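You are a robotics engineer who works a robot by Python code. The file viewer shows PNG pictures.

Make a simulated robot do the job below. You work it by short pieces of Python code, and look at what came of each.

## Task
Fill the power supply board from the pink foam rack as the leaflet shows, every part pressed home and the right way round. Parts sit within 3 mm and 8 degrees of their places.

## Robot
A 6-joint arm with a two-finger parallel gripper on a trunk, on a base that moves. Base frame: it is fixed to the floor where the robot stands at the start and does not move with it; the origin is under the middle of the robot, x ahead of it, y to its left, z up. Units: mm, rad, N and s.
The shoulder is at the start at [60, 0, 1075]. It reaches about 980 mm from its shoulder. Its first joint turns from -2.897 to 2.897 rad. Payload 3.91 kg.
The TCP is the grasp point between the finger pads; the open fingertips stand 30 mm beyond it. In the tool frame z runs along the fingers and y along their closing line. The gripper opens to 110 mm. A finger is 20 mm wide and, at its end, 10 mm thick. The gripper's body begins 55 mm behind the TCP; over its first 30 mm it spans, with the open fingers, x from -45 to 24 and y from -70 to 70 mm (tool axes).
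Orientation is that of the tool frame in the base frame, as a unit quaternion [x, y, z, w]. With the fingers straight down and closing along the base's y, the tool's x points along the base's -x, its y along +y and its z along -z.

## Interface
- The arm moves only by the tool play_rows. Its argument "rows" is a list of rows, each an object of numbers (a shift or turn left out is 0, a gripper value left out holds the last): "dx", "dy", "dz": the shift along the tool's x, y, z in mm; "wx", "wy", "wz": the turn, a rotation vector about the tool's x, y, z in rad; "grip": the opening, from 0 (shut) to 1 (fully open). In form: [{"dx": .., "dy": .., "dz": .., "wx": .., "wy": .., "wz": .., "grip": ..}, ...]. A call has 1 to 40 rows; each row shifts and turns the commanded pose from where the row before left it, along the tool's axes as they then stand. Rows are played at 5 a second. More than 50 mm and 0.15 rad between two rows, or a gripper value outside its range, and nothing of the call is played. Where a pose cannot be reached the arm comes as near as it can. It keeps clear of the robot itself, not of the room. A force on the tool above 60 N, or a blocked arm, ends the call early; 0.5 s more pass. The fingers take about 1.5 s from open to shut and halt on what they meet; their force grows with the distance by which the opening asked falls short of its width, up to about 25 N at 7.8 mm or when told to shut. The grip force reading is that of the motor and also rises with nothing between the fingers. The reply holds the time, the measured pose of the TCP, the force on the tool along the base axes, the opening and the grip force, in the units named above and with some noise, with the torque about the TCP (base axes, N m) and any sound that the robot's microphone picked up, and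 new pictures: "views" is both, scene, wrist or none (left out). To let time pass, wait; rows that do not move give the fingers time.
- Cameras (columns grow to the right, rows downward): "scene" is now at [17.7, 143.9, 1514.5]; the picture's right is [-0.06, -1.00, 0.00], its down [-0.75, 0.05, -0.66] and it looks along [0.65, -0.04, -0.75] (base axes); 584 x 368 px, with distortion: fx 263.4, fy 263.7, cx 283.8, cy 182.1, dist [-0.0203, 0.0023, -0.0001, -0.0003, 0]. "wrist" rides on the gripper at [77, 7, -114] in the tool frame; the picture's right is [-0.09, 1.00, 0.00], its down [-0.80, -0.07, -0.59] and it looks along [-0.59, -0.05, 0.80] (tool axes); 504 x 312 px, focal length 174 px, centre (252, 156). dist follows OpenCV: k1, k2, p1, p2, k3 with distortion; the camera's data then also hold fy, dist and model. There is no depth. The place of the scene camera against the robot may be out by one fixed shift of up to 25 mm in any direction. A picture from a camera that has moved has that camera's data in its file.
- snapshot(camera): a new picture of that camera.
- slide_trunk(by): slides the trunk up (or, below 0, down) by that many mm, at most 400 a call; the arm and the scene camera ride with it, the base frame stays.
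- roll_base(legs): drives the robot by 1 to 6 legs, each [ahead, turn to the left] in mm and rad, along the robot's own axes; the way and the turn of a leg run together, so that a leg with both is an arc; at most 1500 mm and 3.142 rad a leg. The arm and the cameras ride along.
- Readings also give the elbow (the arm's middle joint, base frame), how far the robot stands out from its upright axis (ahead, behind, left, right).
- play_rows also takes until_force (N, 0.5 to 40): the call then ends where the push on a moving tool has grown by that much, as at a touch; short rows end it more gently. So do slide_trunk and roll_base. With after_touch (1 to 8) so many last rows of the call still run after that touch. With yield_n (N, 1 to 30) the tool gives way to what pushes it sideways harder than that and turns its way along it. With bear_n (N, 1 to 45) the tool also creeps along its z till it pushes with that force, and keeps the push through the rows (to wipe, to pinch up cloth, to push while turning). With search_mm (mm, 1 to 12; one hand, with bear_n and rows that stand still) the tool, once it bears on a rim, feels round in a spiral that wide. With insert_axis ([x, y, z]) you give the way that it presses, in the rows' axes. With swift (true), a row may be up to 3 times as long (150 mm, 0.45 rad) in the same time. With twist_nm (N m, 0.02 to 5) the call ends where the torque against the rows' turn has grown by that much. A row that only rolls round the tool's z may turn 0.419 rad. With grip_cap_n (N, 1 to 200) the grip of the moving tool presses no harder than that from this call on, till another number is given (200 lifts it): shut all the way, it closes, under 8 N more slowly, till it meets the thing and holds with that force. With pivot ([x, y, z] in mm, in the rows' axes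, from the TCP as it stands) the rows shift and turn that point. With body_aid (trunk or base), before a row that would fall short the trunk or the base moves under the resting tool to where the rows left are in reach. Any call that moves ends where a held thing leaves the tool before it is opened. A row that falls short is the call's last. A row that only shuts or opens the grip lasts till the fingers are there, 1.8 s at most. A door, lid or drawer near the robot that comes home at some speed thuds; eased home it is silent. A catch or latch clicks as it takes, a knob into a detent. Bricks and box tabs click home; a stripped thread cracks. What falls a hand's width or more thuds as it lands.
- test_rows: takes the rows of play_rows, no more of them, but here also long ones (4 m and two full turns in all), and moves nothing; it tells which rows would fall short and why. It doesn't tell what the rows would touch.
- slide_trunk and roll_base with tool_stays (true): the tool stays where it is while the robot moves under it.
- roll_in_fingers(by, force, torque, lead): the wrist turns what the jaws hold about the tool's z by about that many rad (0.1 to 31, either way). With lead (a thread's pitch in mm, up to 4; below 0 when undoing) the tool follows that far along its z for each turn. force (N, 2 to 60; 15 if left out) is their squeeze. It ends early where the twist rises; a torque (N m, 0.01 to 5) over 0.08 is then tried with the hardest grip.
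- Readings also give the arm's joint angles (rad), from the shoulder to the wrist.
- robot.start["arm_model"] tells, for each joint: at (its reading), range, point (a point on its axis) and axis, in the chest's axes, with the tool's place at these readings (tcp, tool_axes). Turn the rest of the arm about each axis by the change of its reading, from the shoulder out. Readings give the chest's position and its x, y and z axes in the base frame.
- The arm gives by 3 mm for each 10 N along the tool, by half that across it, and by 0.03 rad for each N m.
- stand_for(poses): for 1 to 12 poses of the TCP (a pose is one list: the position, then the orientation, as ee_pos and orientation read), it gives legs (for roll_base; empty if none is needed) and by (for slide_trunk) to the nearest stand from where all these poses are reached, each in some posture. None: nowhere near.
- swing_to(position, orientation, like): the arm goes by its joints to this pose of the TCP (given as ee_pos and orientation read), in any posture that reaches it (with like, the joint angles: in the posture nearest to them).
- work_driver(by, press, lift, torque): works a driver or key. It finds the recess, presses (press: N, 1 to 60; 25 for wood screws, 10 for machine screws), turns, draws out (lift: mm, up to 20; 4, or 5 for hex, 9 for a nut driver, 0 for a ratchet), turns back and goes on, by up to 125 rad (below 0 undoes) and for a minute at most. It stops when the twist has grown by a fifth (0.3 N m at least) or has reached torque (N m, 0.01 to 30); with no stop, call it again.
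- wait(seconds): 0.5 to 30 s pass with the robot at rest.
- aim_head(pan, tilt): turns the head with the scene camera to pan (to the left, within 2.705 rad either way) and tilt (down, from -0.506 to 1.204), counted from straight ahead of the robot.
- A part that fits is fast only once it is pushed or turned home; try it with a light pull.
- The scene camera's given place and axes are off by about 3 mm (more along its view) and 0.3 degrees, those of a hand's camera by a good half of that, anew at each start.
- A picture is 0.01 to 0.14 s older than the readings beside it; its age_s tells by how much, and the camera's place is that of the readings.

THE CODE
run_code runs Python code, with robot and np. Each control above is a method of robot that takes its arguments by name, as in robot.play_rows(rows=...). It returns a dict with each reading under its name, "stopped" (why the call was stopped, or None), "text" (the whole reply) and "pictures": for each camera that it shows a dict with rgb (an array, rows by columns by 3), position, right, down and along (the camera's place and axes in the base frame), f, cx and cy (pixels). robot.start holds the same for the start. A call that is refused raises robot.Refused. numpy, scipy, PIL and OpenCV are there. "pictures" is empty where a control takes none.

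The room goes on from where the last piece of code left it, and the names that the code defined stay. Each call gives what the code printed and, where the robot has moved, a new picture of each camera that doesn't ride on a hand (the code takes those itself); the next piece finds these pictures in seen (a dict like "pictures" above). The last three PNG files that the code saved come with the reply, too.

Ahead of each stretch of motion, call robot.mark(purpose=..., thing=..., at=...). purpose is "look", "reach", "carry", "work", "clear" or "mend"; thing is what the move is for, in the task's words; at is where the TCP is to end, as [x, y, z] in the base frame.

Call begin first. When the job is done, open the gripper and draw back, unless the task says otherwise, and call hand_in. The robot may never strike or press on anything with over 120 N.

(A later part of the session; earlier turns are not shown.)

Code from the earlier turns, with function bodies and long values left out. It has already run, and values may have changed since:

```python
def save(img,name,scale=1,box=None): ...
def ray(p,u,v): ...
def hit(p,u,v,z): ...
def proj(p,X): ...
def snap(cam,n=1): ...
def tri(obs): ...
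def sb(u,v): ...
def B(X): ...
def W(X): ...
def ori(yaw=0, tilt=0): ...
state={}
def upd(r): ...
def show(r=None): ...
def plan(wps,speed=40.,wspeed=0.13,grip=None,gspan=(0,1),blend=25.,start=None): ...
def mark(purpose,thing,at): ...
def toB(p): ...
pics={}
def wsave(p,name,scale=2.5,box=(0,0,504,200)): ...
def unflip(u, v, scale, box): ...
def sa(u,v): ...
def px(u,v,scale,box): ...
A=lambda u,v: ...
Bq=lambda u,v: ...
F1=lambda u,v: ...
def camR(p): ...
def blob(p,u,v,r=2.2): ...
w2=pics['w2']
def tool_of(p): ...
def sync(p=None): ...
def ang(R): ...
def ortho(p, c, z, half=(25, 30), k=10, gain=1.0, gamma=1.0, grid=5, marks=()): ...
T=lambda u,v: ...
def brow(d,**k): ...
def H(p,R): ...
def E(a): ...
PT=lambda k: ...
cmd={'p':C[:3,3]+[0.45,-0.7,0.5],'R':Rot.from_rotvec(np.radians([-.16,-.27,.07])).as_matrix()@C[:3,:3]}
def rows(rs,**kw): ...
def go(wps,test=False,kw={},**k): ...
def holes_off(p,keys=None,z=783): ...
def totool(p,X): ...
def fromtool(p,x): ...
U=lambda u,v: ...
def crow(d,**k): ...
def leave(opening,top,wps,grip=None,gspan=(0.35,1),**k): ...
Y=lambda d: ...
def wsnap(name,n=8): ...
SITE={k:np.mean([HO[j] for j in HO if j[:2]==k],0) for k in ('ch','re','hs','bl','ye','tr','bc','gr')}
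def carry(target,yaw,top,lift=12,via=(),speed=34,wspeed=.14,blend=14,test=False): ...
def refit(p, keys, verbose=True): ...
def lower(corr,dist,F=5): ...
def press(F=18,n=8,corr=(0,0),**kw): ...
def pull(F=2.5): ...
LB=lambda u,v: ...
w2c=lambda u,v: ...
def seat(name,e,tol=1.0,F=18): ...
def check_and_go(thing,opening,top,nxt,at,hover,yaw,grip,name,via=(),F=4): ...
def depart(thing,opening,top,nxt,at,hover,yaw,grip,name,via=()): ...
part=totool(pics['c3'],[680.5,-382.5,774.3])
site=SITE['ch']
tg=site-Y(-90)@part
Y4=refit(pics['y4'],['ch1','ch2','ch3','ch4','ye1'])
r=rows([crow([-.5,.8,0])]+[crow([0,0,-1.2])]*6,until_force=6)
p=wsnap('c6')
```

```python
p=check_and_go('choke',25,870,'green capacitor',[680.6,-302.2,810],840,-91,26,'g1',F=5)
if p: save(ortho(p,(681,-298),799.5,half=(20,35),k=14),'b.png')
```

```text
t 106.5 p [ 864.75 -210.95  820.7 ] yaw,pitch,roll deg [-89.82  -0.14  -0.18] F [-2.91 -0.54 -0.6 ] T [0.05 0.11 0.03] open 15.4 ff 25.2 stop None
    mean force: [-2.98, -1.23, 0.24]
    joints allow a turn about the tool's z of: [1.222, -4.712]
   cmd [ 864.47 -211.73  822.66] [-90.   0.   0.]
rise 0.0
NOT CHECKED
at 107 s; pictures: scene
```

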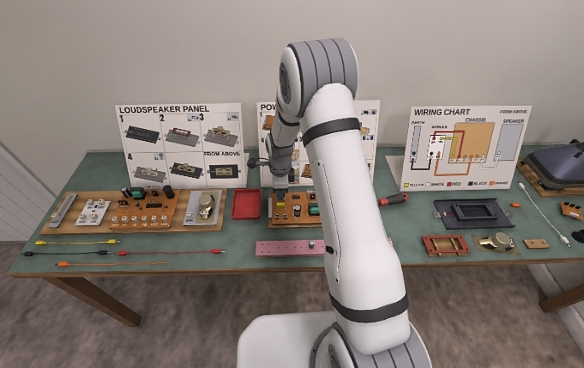

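```python
def pull(F=None):
    d=9.3; z0=state['r']['ee_pos'][2]
    r=rows([crow([0,0,d*.45]),crow([0,0,d*.35]),crow([0,0,d*.2]),dict(dz=0.),dict(dz=0.)])
    print('rise',r['ee_pos'][2]-z0); return r
r=rows([crow([0,0,1.4]),dict(dz=0.),dict(dz=0.)])
if r['mean force'][2]<-1.2 and r['ee_pos'][2]<822:
    cmd['p'][2]=r['ee_pos'][2]-r['mean force'][2]/2.6
    p=depart('choke',25,870,'green capacitor',[680.6,-302.2,810],840,-91,26,'g1')
    save(ortho(p,(681,-298),799.5,half=(20,35),k=14),'b.png')
```

```text
t 107.2 p [ 864.77 -210.85  820.8 ] yaw,pitch,roll deg [-89.91  -0.37  -0.29] F [-2.18 -2.25 -1.2 ] T [-0.04  0.08 -0.02] open 15.4 ff 24.8 stop None
    mean force: [-2.34, -3.3, -2.13]
    joints allow a turn about the tool's z of: [1.222, -4.712]
   cmd [ 864.47 -211.73  824.06] [-90.   0.   0.]
t 108.4 p [ 865.09 -210.82  820.6 ] yaw,pitch,roll deg [-89.91  -0.21  -0.27] F [-0.05  0.22 -0.1 ] T [-0.01  0.04  0.01] open 25.3 ff 0.0 stop None
    mean force: [-0.68, -0.07, 0.28]
    joints allow a turn about the tool's z of: [1.222, -4.712]
   cmd [ 864.47 -211.73  821.62] [-90.   0.   0.]
t 110.9 p [ 682.99 -301.    840.8 ] yaw,pitch,roll deg [-90.8    0.07   0.09] F [ 0.68 -0.16  0.3 ] T [ 0.02 -0.01 -0.01] open 25.3 ff 0.0 stop None
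    joints allow a turn about the tool's z of: [1.222, -4.712]
   cmd [ 680.6 -302.2  840. ] [-91.   0.   0.]
g1 settled [ 681.53 -301.15  842.44] [-90.94  -0.11   0.05]
at 111 s; pictures: scene, a.png, b.png
```

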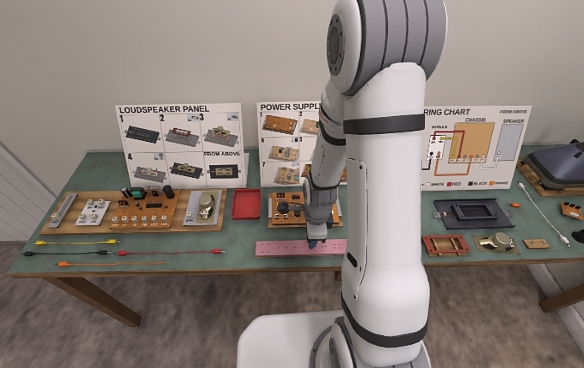

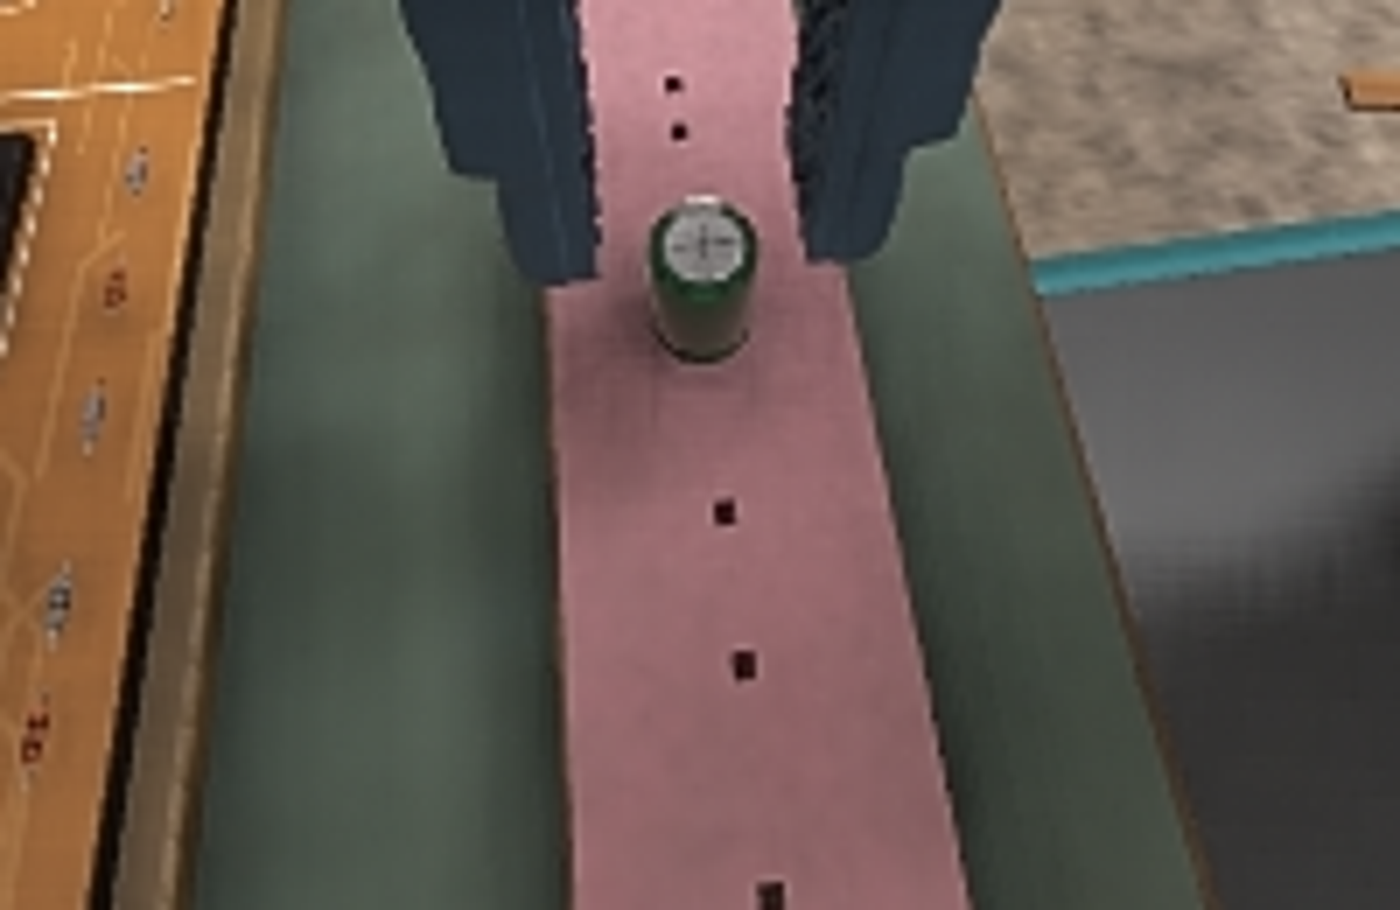

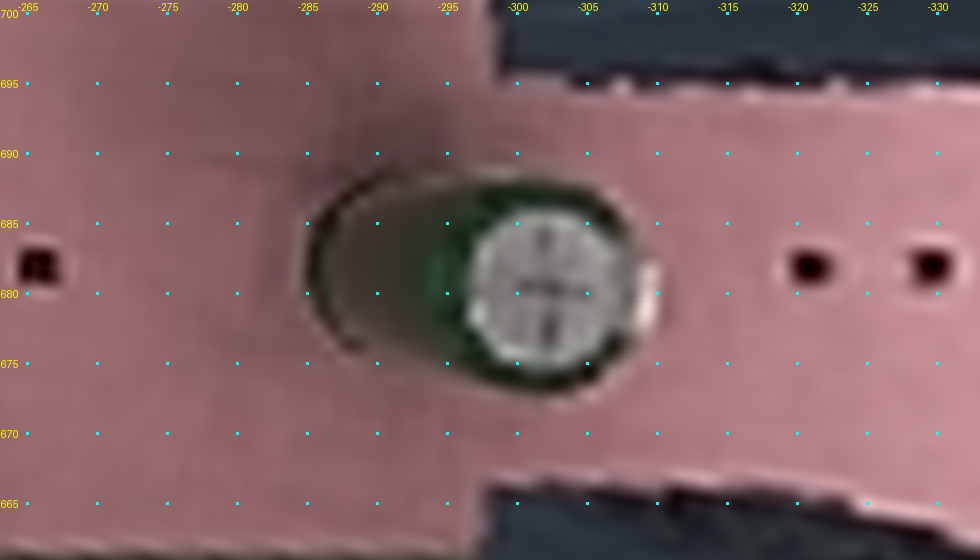

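```python
go([([679.8,-302.7,828],Y(-91)),([679.8,-302.7,809.5],Y(-91))],speed=13,blend=5)
p=wsnap('g2')
save(ortho(p,(681,-298),799.5,half=(20,35),k=14),'a.png')
if abs(state['p'][0]-680.6)<1.7:
    rows([dict(grip=0.0)])
    p=wsnap('g3'); save(ortho(p,(681,-298),799.5,half=(20,35),k=14,gamma=.7),'b.png'); wsave(p,'c.png',7,(150,60,350,190))
```

```text
t 112.4 p [ 680.89 -302.87  811.1 ] yaw,pitch,roll deg [-90.96  -0.09   0.07] F [-0.75 -0.13 -0.1 ] T [ 0.03 -0.01  0.06] open 25.3 ff 0.0 stop None
    joints allow a turn about the tool's z of: [1.396, -4.712]
   cmd [ 679.8 -302.7  809.5] [-91.   0.   0.]
g2 settled [ 680.24 -304.53  811.8 ] [-90.89  -0.     0.05]
t 113.1 p [ 681.11 -302.82  810.8 ] yaw,pitch,roll deg [-90.96  -0.09   0.07] F [-0.34 -0.12 -0.2 ] T [-0.02  0.    0.03] open 14.3 ff 25.2 stop None
    mean force: [0.03, -0.17, 0.17]
    joints allow a turn about the tool's z of: [1.396, -4.712]
   cmd [ 679.8 -302.7  809.5] [-91.   0.   0.]
g3 settled [ 680.36 -304.46  811.51] [-90.88  -0.01   0.05]
at 113 s; pictures: scene, a.png, b.png, c.png
```

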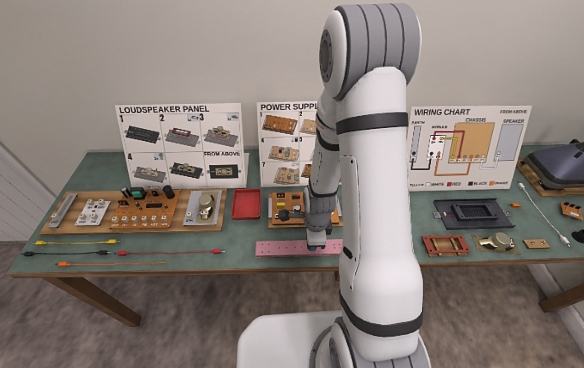

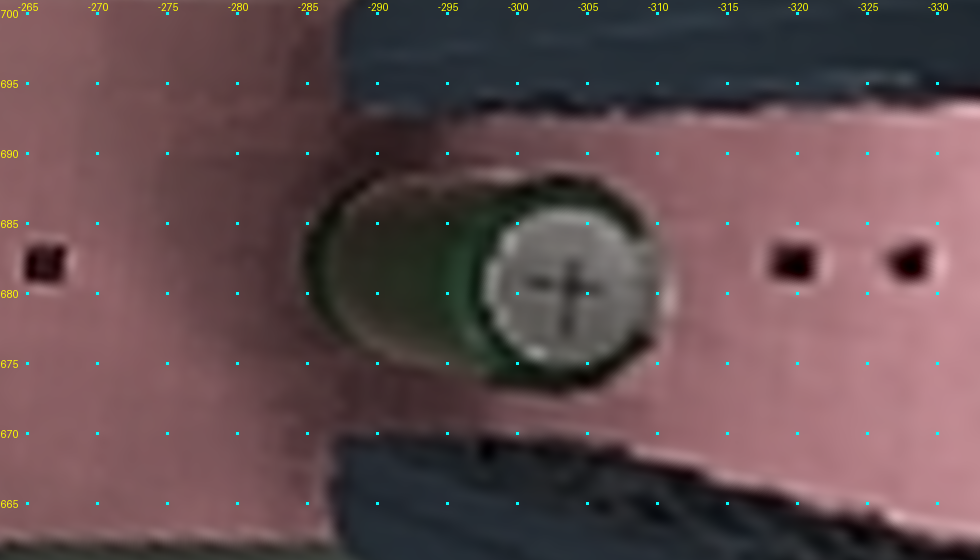

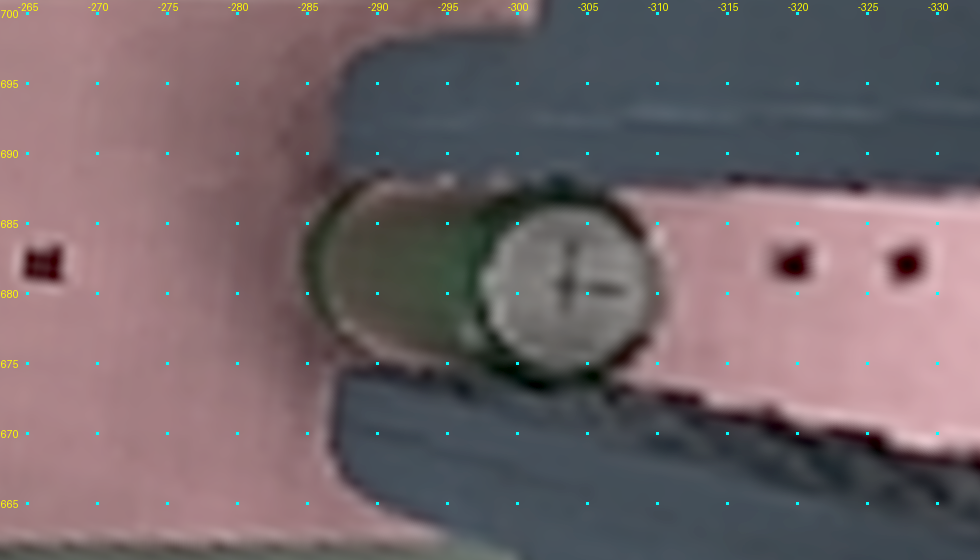

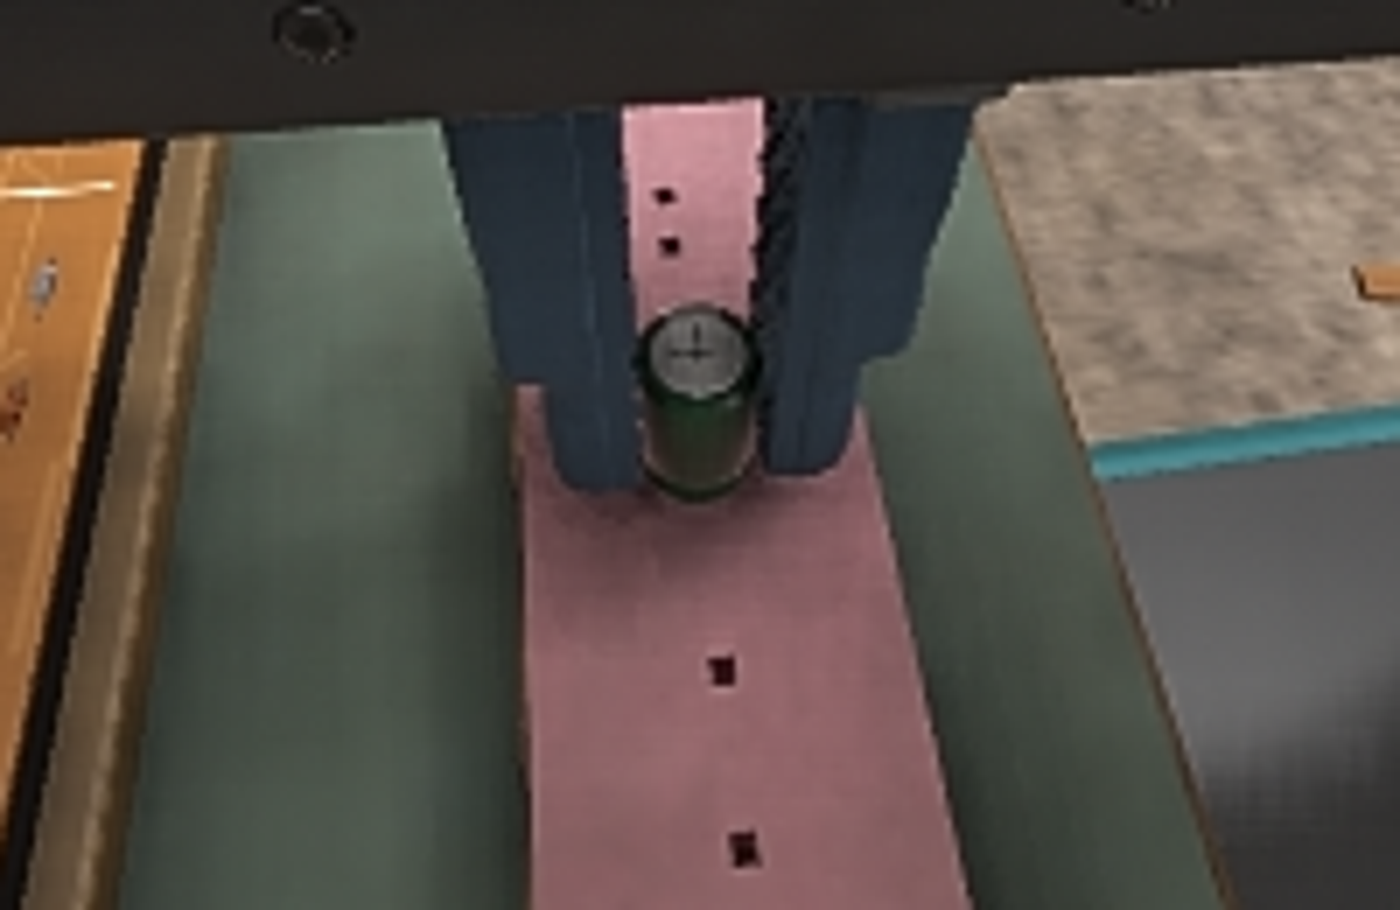

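```python
part=totool(pics['g3'],[680.6,-303.7,773.8]); print(part)
site=SITE['gr']
tg=site-Y(-90)@part; print(tg)
mark('carry','green capacitor',tg)
carry(tg+[-.3,-.5,14],-90,865,via=[(750,-358,865)])
p=wsnap('g4'); wsave(p,'a.png',7,(150,30,350,160))
KE=['bl1','bl2']
q=refit(p,KE);e=site-fromtool(q,part);print('error',e)
save(np.hstack([ortho(x,(820,-375),783,half=(45,25),k=11) for x in (w2,q)]),'b.png')
```

```text
[ 0.77  0.2  37.71]
[ 800.49 -378.96  820.71]
t 116.0 p [ 800.57 -378.1   836.5 ] yaw,pitch,roll deg [-90.07   0.18  -0.14] F [-0.15  0.65 -0.7 ] T [-0.03 -0.    0.02] open 14.3 ff 25.1 stop None
    joints allow a turn about the tool's z of: [1.396, -4.363]
   cmd [ 800.19 -379.46  834.71] [-90.   0.   0.]
g4 settled [ 800.03 -378.87  836.8 ] [-90.17   0.01  -0.13]
refit [ 0.37  0.32 -0.    0.   -0.01  0.01] res {'bl1': 0.09, 'bl2': 0.1}
error [  0.17  -0.41 -16.09]
at 116 s; pictures: scene, a.png, b.png
```

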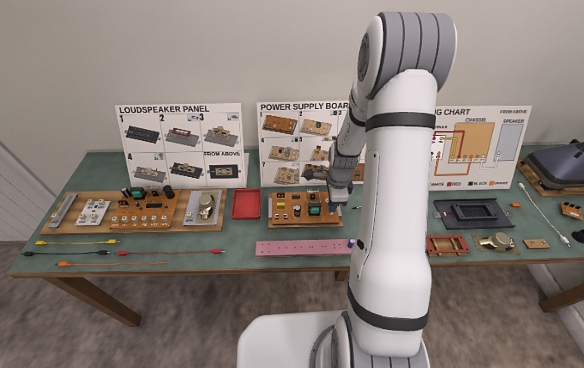

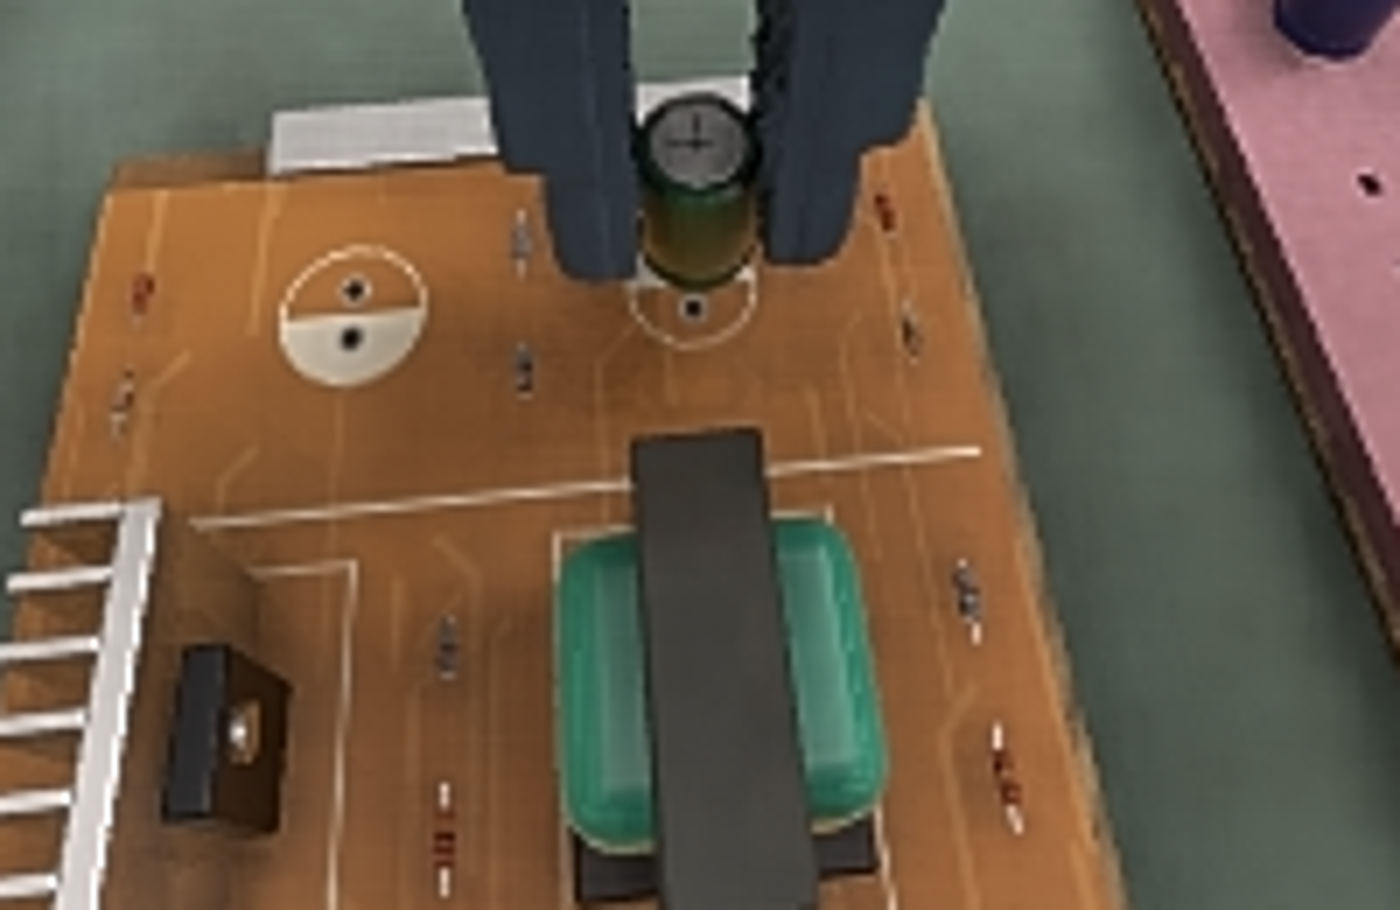

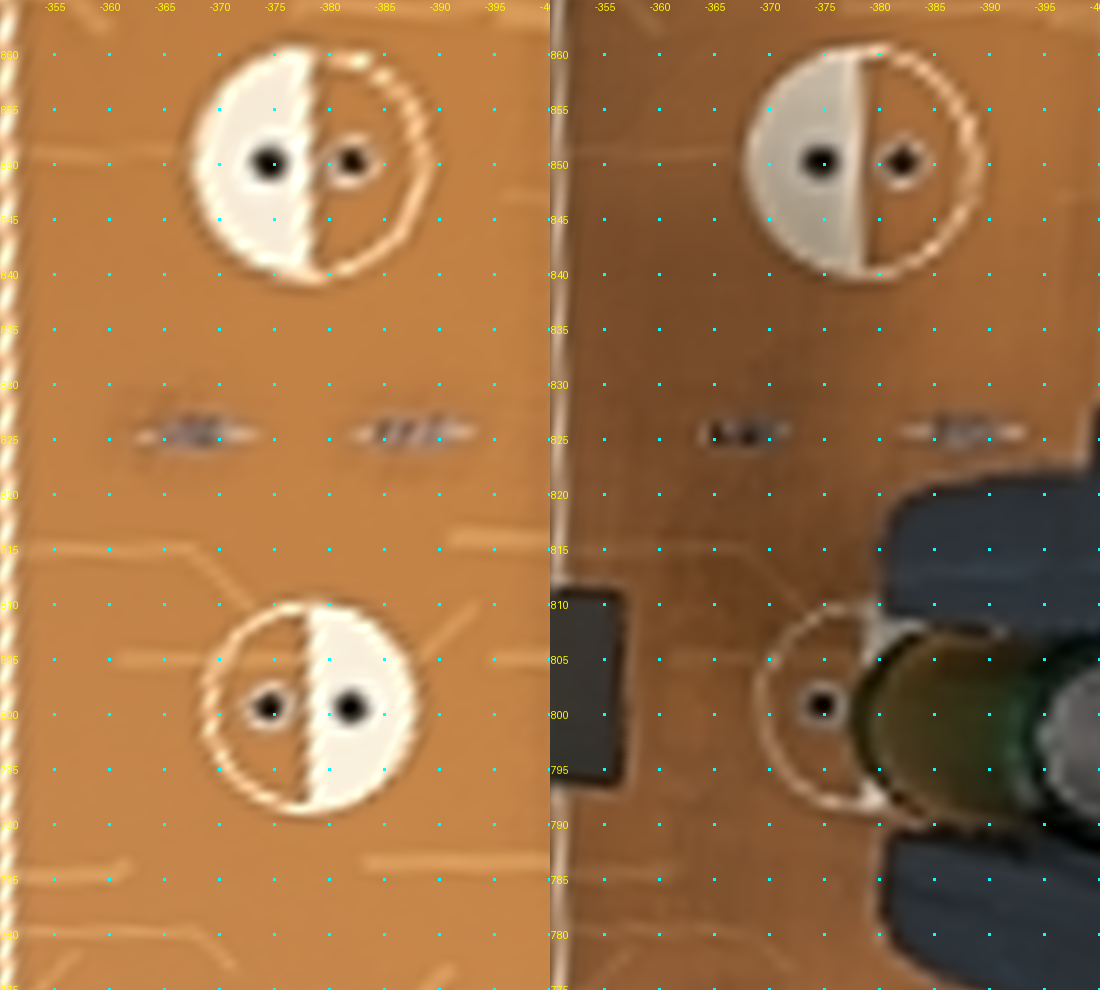

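```python
def seat(name,e,zseat,tol=1.0,F=18):
    r=lower(e[:2],-e[2]+1.5)
    h=r['ee_pos'][2]-zseat
    p=wsnap(name+'5'); q=refit(p,KE); e2=site-fromtool(q,part); print('error at touch',e2,'height',h)
    if np.hypot(*e2[:2])<tol and h<5.6:
        cmd['p'][2]+=0.7
        press(F,corr=e2[:2]*.5)
        p=wsnap(name+'6'); q=refit(p,KE); print('error pressed',site-fromtool(q,part))
    wsave(p,'a.png',7,(150,30,350,160))
mark('work','green capacitor',tg)
seat('g',e+[.15,-.2,0],810.8+9.3)
```

```text
t 118.3 p [ 802.21 -379.83  823.8 ] yaw,pitch,roll deg [-90.23   0.06  -0.48] F [-2.72  0.24 -1.7 ] T [0.05 0.1  0.  ] open 14.4 ff 24.7 stop stopped in row 9: the force on the tool changed by as much as was asked; the commanded pose now lies on the row's line, as far along as the tool got
    joints allow a turn about the tool's z of: [1.396, -4.363]
    stopped in row 9: the force on the tool changed by as much as was asked; the commanded pose now lies on the row's line, as far along as the tool got
   cmd [ 800.51 -380.06  817.11] [-90.   0.   0.]
g5 settled [ 800.8  -380.08  824.4 ] [-90.36   0.12  -0.47]
refit [ 0.63  0.34  0.08 -0.   -0.01  0.01] res {'bl1': 0.31, 'bl2': 0.32}
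error at touch [-0.65  0.7  -3.78] height 3.7000000000000455
t 120.0 p [ 800.76 -380.3   819.5 ] yaw,pitch,roll deg [-89.91   0.18  -0.14] F [-4.96  0.78 15.6 ] T [ 0.03  0.14 -0.02] open 14.3 ff 24.8 stop None
    mean force: [-4.75, -1.3, 14.75]
    joints allow a turn about the tool's z of: [1.396, -4.363]
    heard: snap
   cmd [ 800.19 -379.71  824.5 ] [-90.   0.   0.]
g6 settled [ 800.39 -379.94  821.31] [-89.84   0.09  -0.23]
refit [ 0.37  0.76  0.02 -0.   -0.01  0.02] res {'bl1': 0.3, 'bl2': 0.28}
error pressed [-0.12  0.17 -0.63]
at 120 s; pictures: scene, a.png
```

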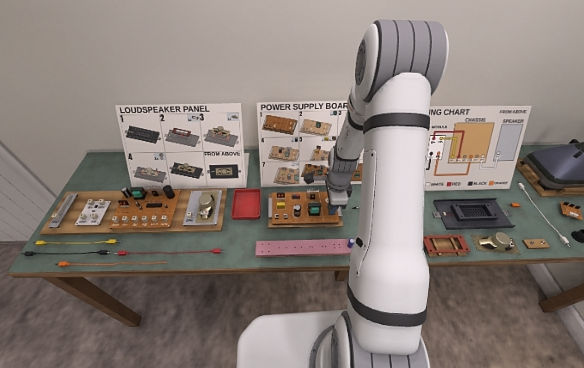

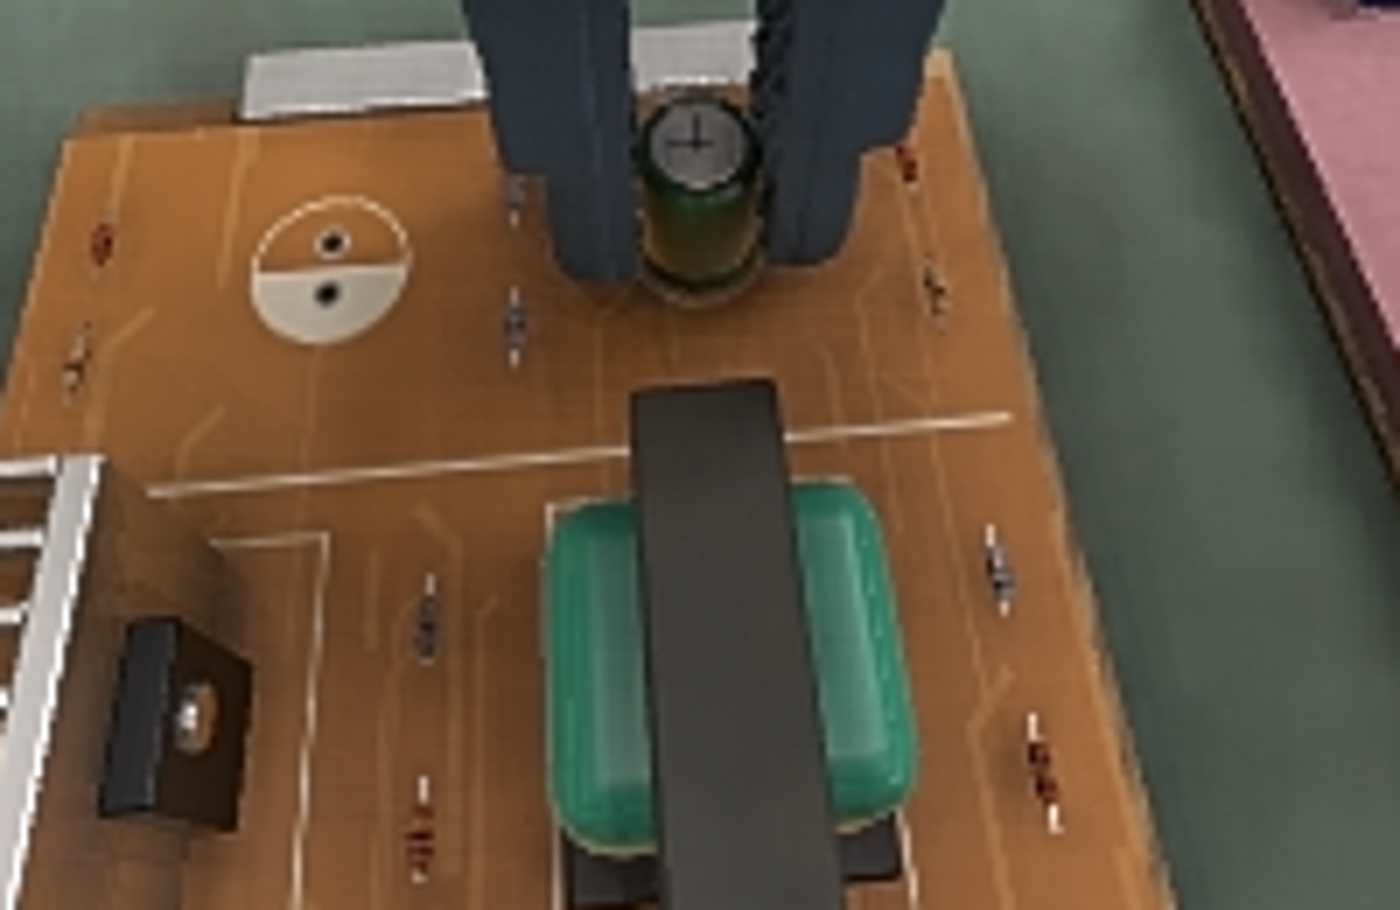

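```python
p=check_and_go('green capacitor',25,856,'blue capacitor',[680.8,-424.6,812],843,-90,27,'u1')
if p: save(np.vstack([ortho(pics[k],(681,-420),803,half=(15,35),k=14) for k in ('u1','h2')]),'b.png')
```

```text
t 121.1 p [ 801.89 -379.86  820.5 ] yaw,pitch,roll deg [-89.98   0.06  -0.48] F [-2.18 -0.51 -7.1 ] T [ 0.05  0.12 -0.03] open 14.3 ff 25.0 stop None
    mean force: [-2.92, -0.19, -6.06]
    joints allow a turn about the tool's z of: [1.396, -4.363]
   cmd [ 800.19 -379.71  822.68] [-90.   0.   0.]
rise 1.0
t 122.3 p [ 802.21 -379.83  820.3 ] yaw,pitch,roll deg [-90.07  -0.01  -0.57] F [-0.12 -0.49  0.1 ] T [0.01 0.01 0.01] open 24.6 ff 0.1 stop None
    mean force: [-0.49, -0.13, -0.21]
    joints allow a turn about the tool's z of: [1.396, -4.363]
   cmd [ 800.19 -379.71  822.83] [-90.   0.   0.]
t 124.2 p [ 683.5  -425.54  842.6 ] yaw,pitch,roll deg [-89.82   0.14   0.18] F [-0.15  0.24  0.1 ] T [0. 0. 0.] open 26.6 ff 0.0 stop None
    joints allow a turn about the tool's z of: [1.745, -4.363]
   cmd [ 680.8 -424.6  843. ] [-90.   0.   0.]
u1 settled [ 683.64 -424.14  843.91] [-89.85   0.14   0.01]
at 124 s; pictures: scene, a.png, b.png
```

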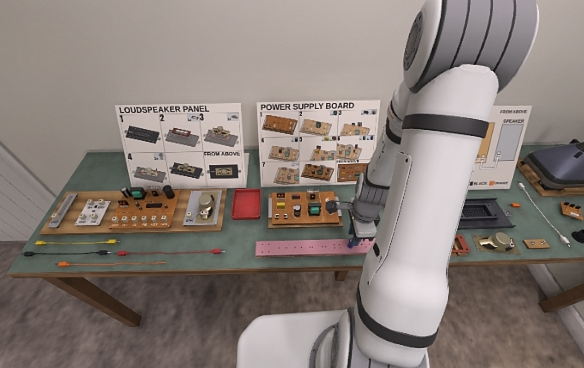

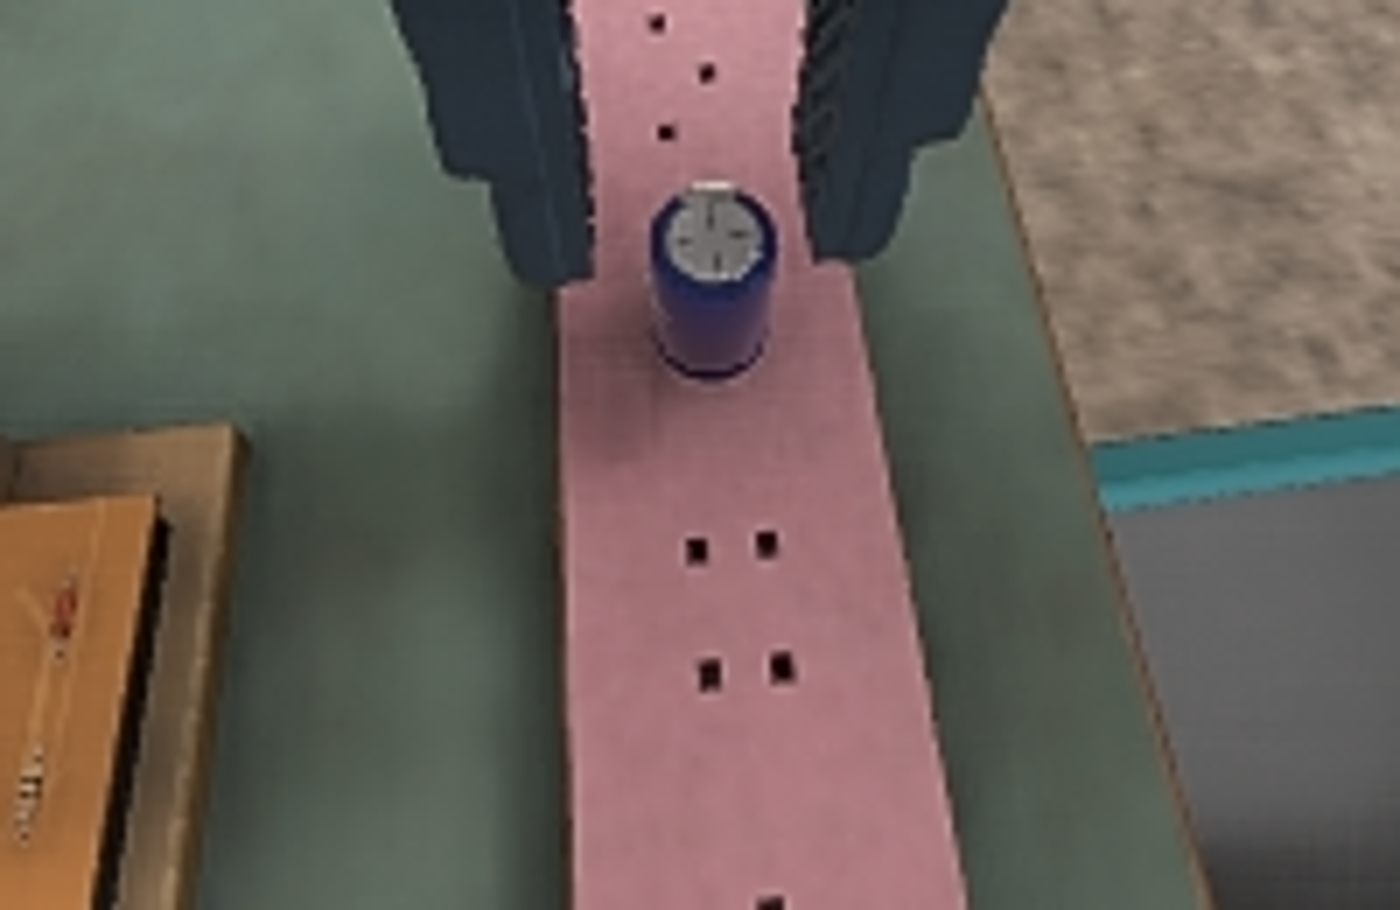

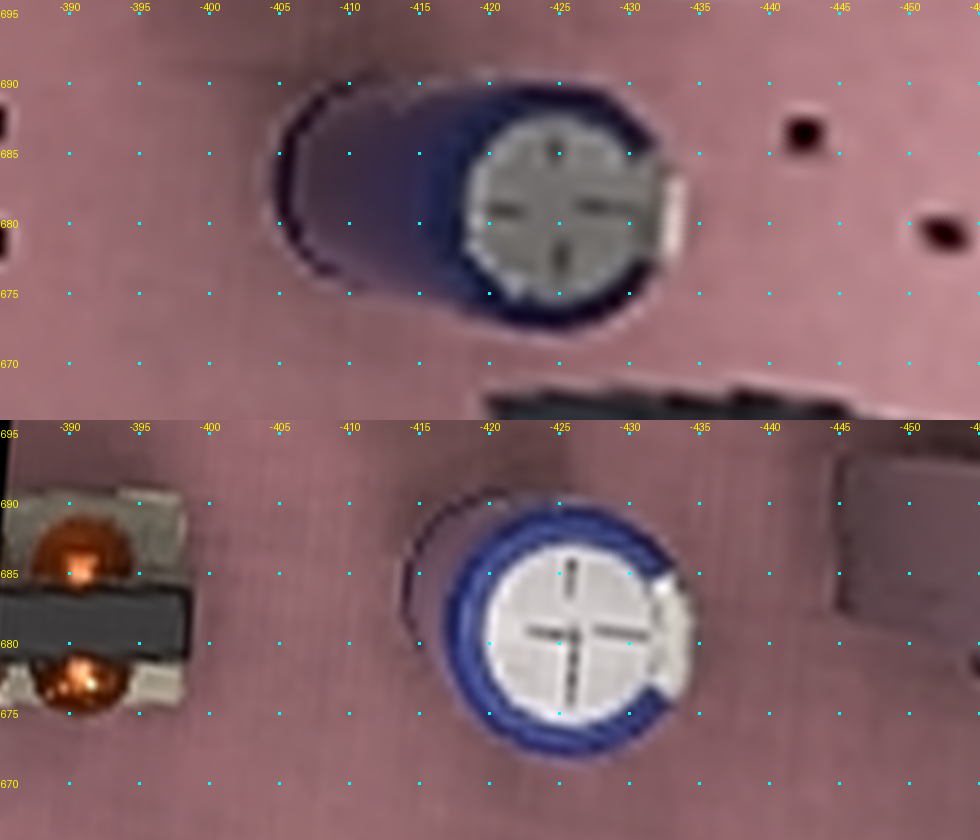

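```python
go([([679.0,-425.0,831],Y(-90.5)),([679.0,-425.0,811.5],Y(-90.5))],speed=13,blend=5)
p=wsnap('u2')
save(ortho(p,(681,-420),803,half=(20,35),k=14),'a.png')
if abs(state['p'][0]-681)<1.9:
    rows([dict(grip=0.0)])
    p=wsnap('u3'); save(ortho(p,(681,-420),803,half=(20,35),k=14,gamma=.7),'b.png'); wsave(p,'c.png',7,(150,60,350,190))
```

```text
t 125.7 p [ 681.69 -423.67  811.5 ] yaw,pitch,roll deg [-90.39   0.14   0.18] F [0.8  0.32 1.1 ] T [0.03 0.   0.  ] open 26.6 ff 0.1 stop None
    joints allow a turn about the tool's z of: [1.745, -4.363]
   cmd [ 679.  -425.   811.5] [-90.5   0.    0. ]
u2 settled [ 680.41 -423.79  811.36] [-90.35   0.03   0.01]
t 126.4 p [ 681.88 -423.72  811.3 ] yaw,pitch,roll deg [-90.39   0.14   0.18] F [0.02 0.92 0.6 ] T [0.02 0.03 0.01] open 16.8 ff 25.1 stop None
    mean force: [-0.09, -0.01, -0.16]
    joints allow a turn about the tool's z of: [1.745, -4.363]
   cmd [ 679.  -425.   811.5] [-90.5   0.    0. ]
u3 settled [ 680.55 -423.92  811.15] [-90.35   0.04   0.  ]
at 126 s; pictures: scene, a.png, b.png, c.png
```

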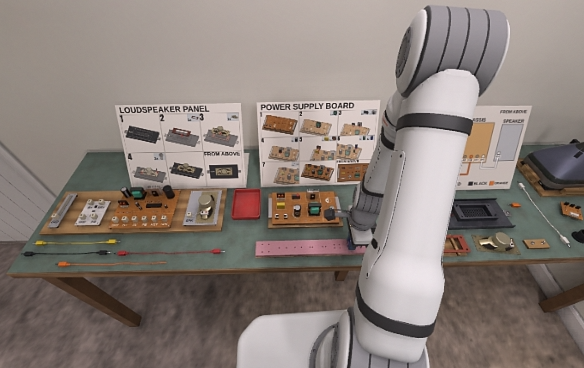

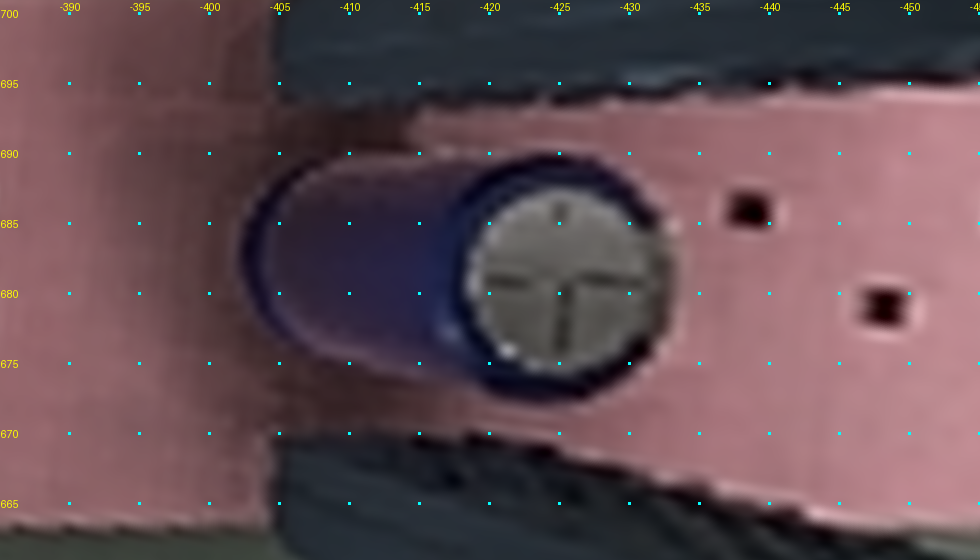

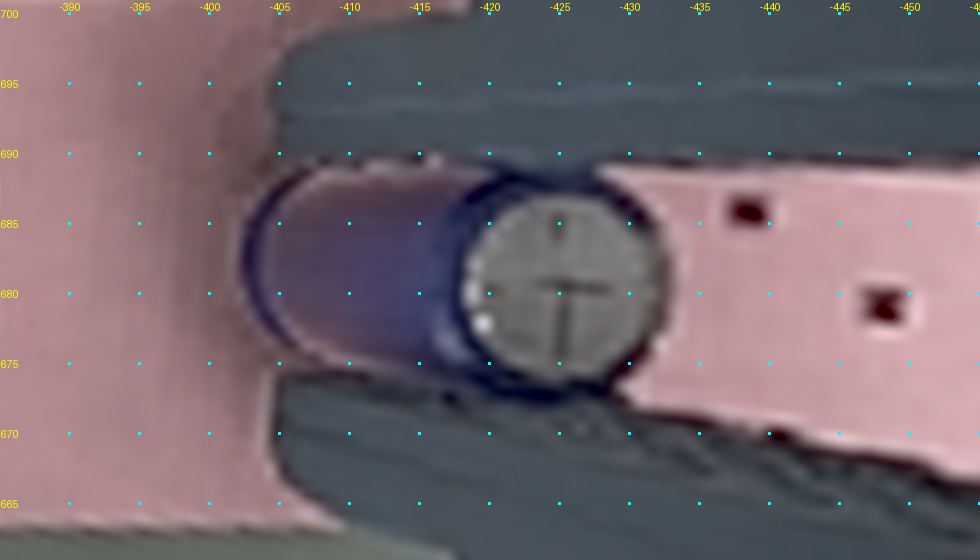

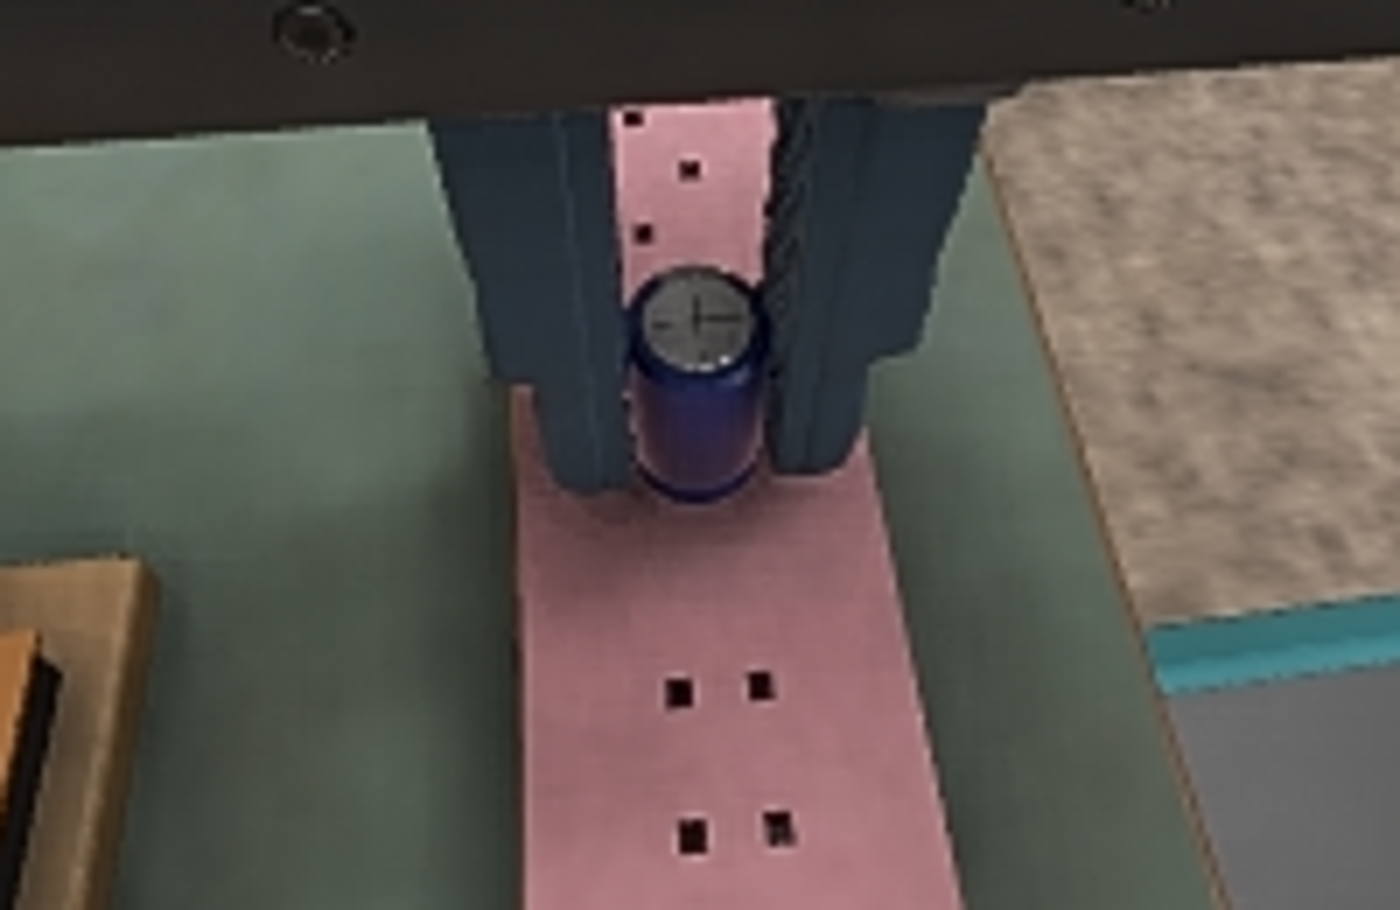

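```python
part=totool(pics['u3'],[680.6,-424.7,773.5]); print(part)
site=SITE['bl']
tg=site-Y(90)@part; print(tg)
carry(tg+[0,0,15],90,872,test=True)
mark('carry','blue capacitor',tg)
carry(tg+[0,0,15],90,872)
p=wsnap('u4'); wsave(p,'a.png',7,(150,30,350,160))
print(fromtool(p,part),site)
save(np.hstack([ortho(x,(850,-380),783,half=(35,25),k=13) for x in (w2,p)]),'b.png')
```

```text
[-0.8   0.05 37.65]
[ 850.27 -379.08  820.65]
30 every row is in reach
t 132.8 p [ 851.57 -378.07  836.8 ] yaw,pitch,roll deg [90.09  0.    0.  ] F [ 0.21  0.46 -0.4 ] T [-0.02  0.01 -0.01] open 16.8 ff 24.9 stop None
    joints allow a turn about the tool's z of: [4.538, -1.222]
   cmd [ 850.27 -379.08  835.65] [90.  0.  0.]
u4 settled [ 852.26 -376.51  836.08] [90.14 -0.04 -0.23]
[ 852.36 -375.68  798.44] [ 850.22 -378.27  783.  ]
at 133 s; pictures: scene, a.png, b.png
```

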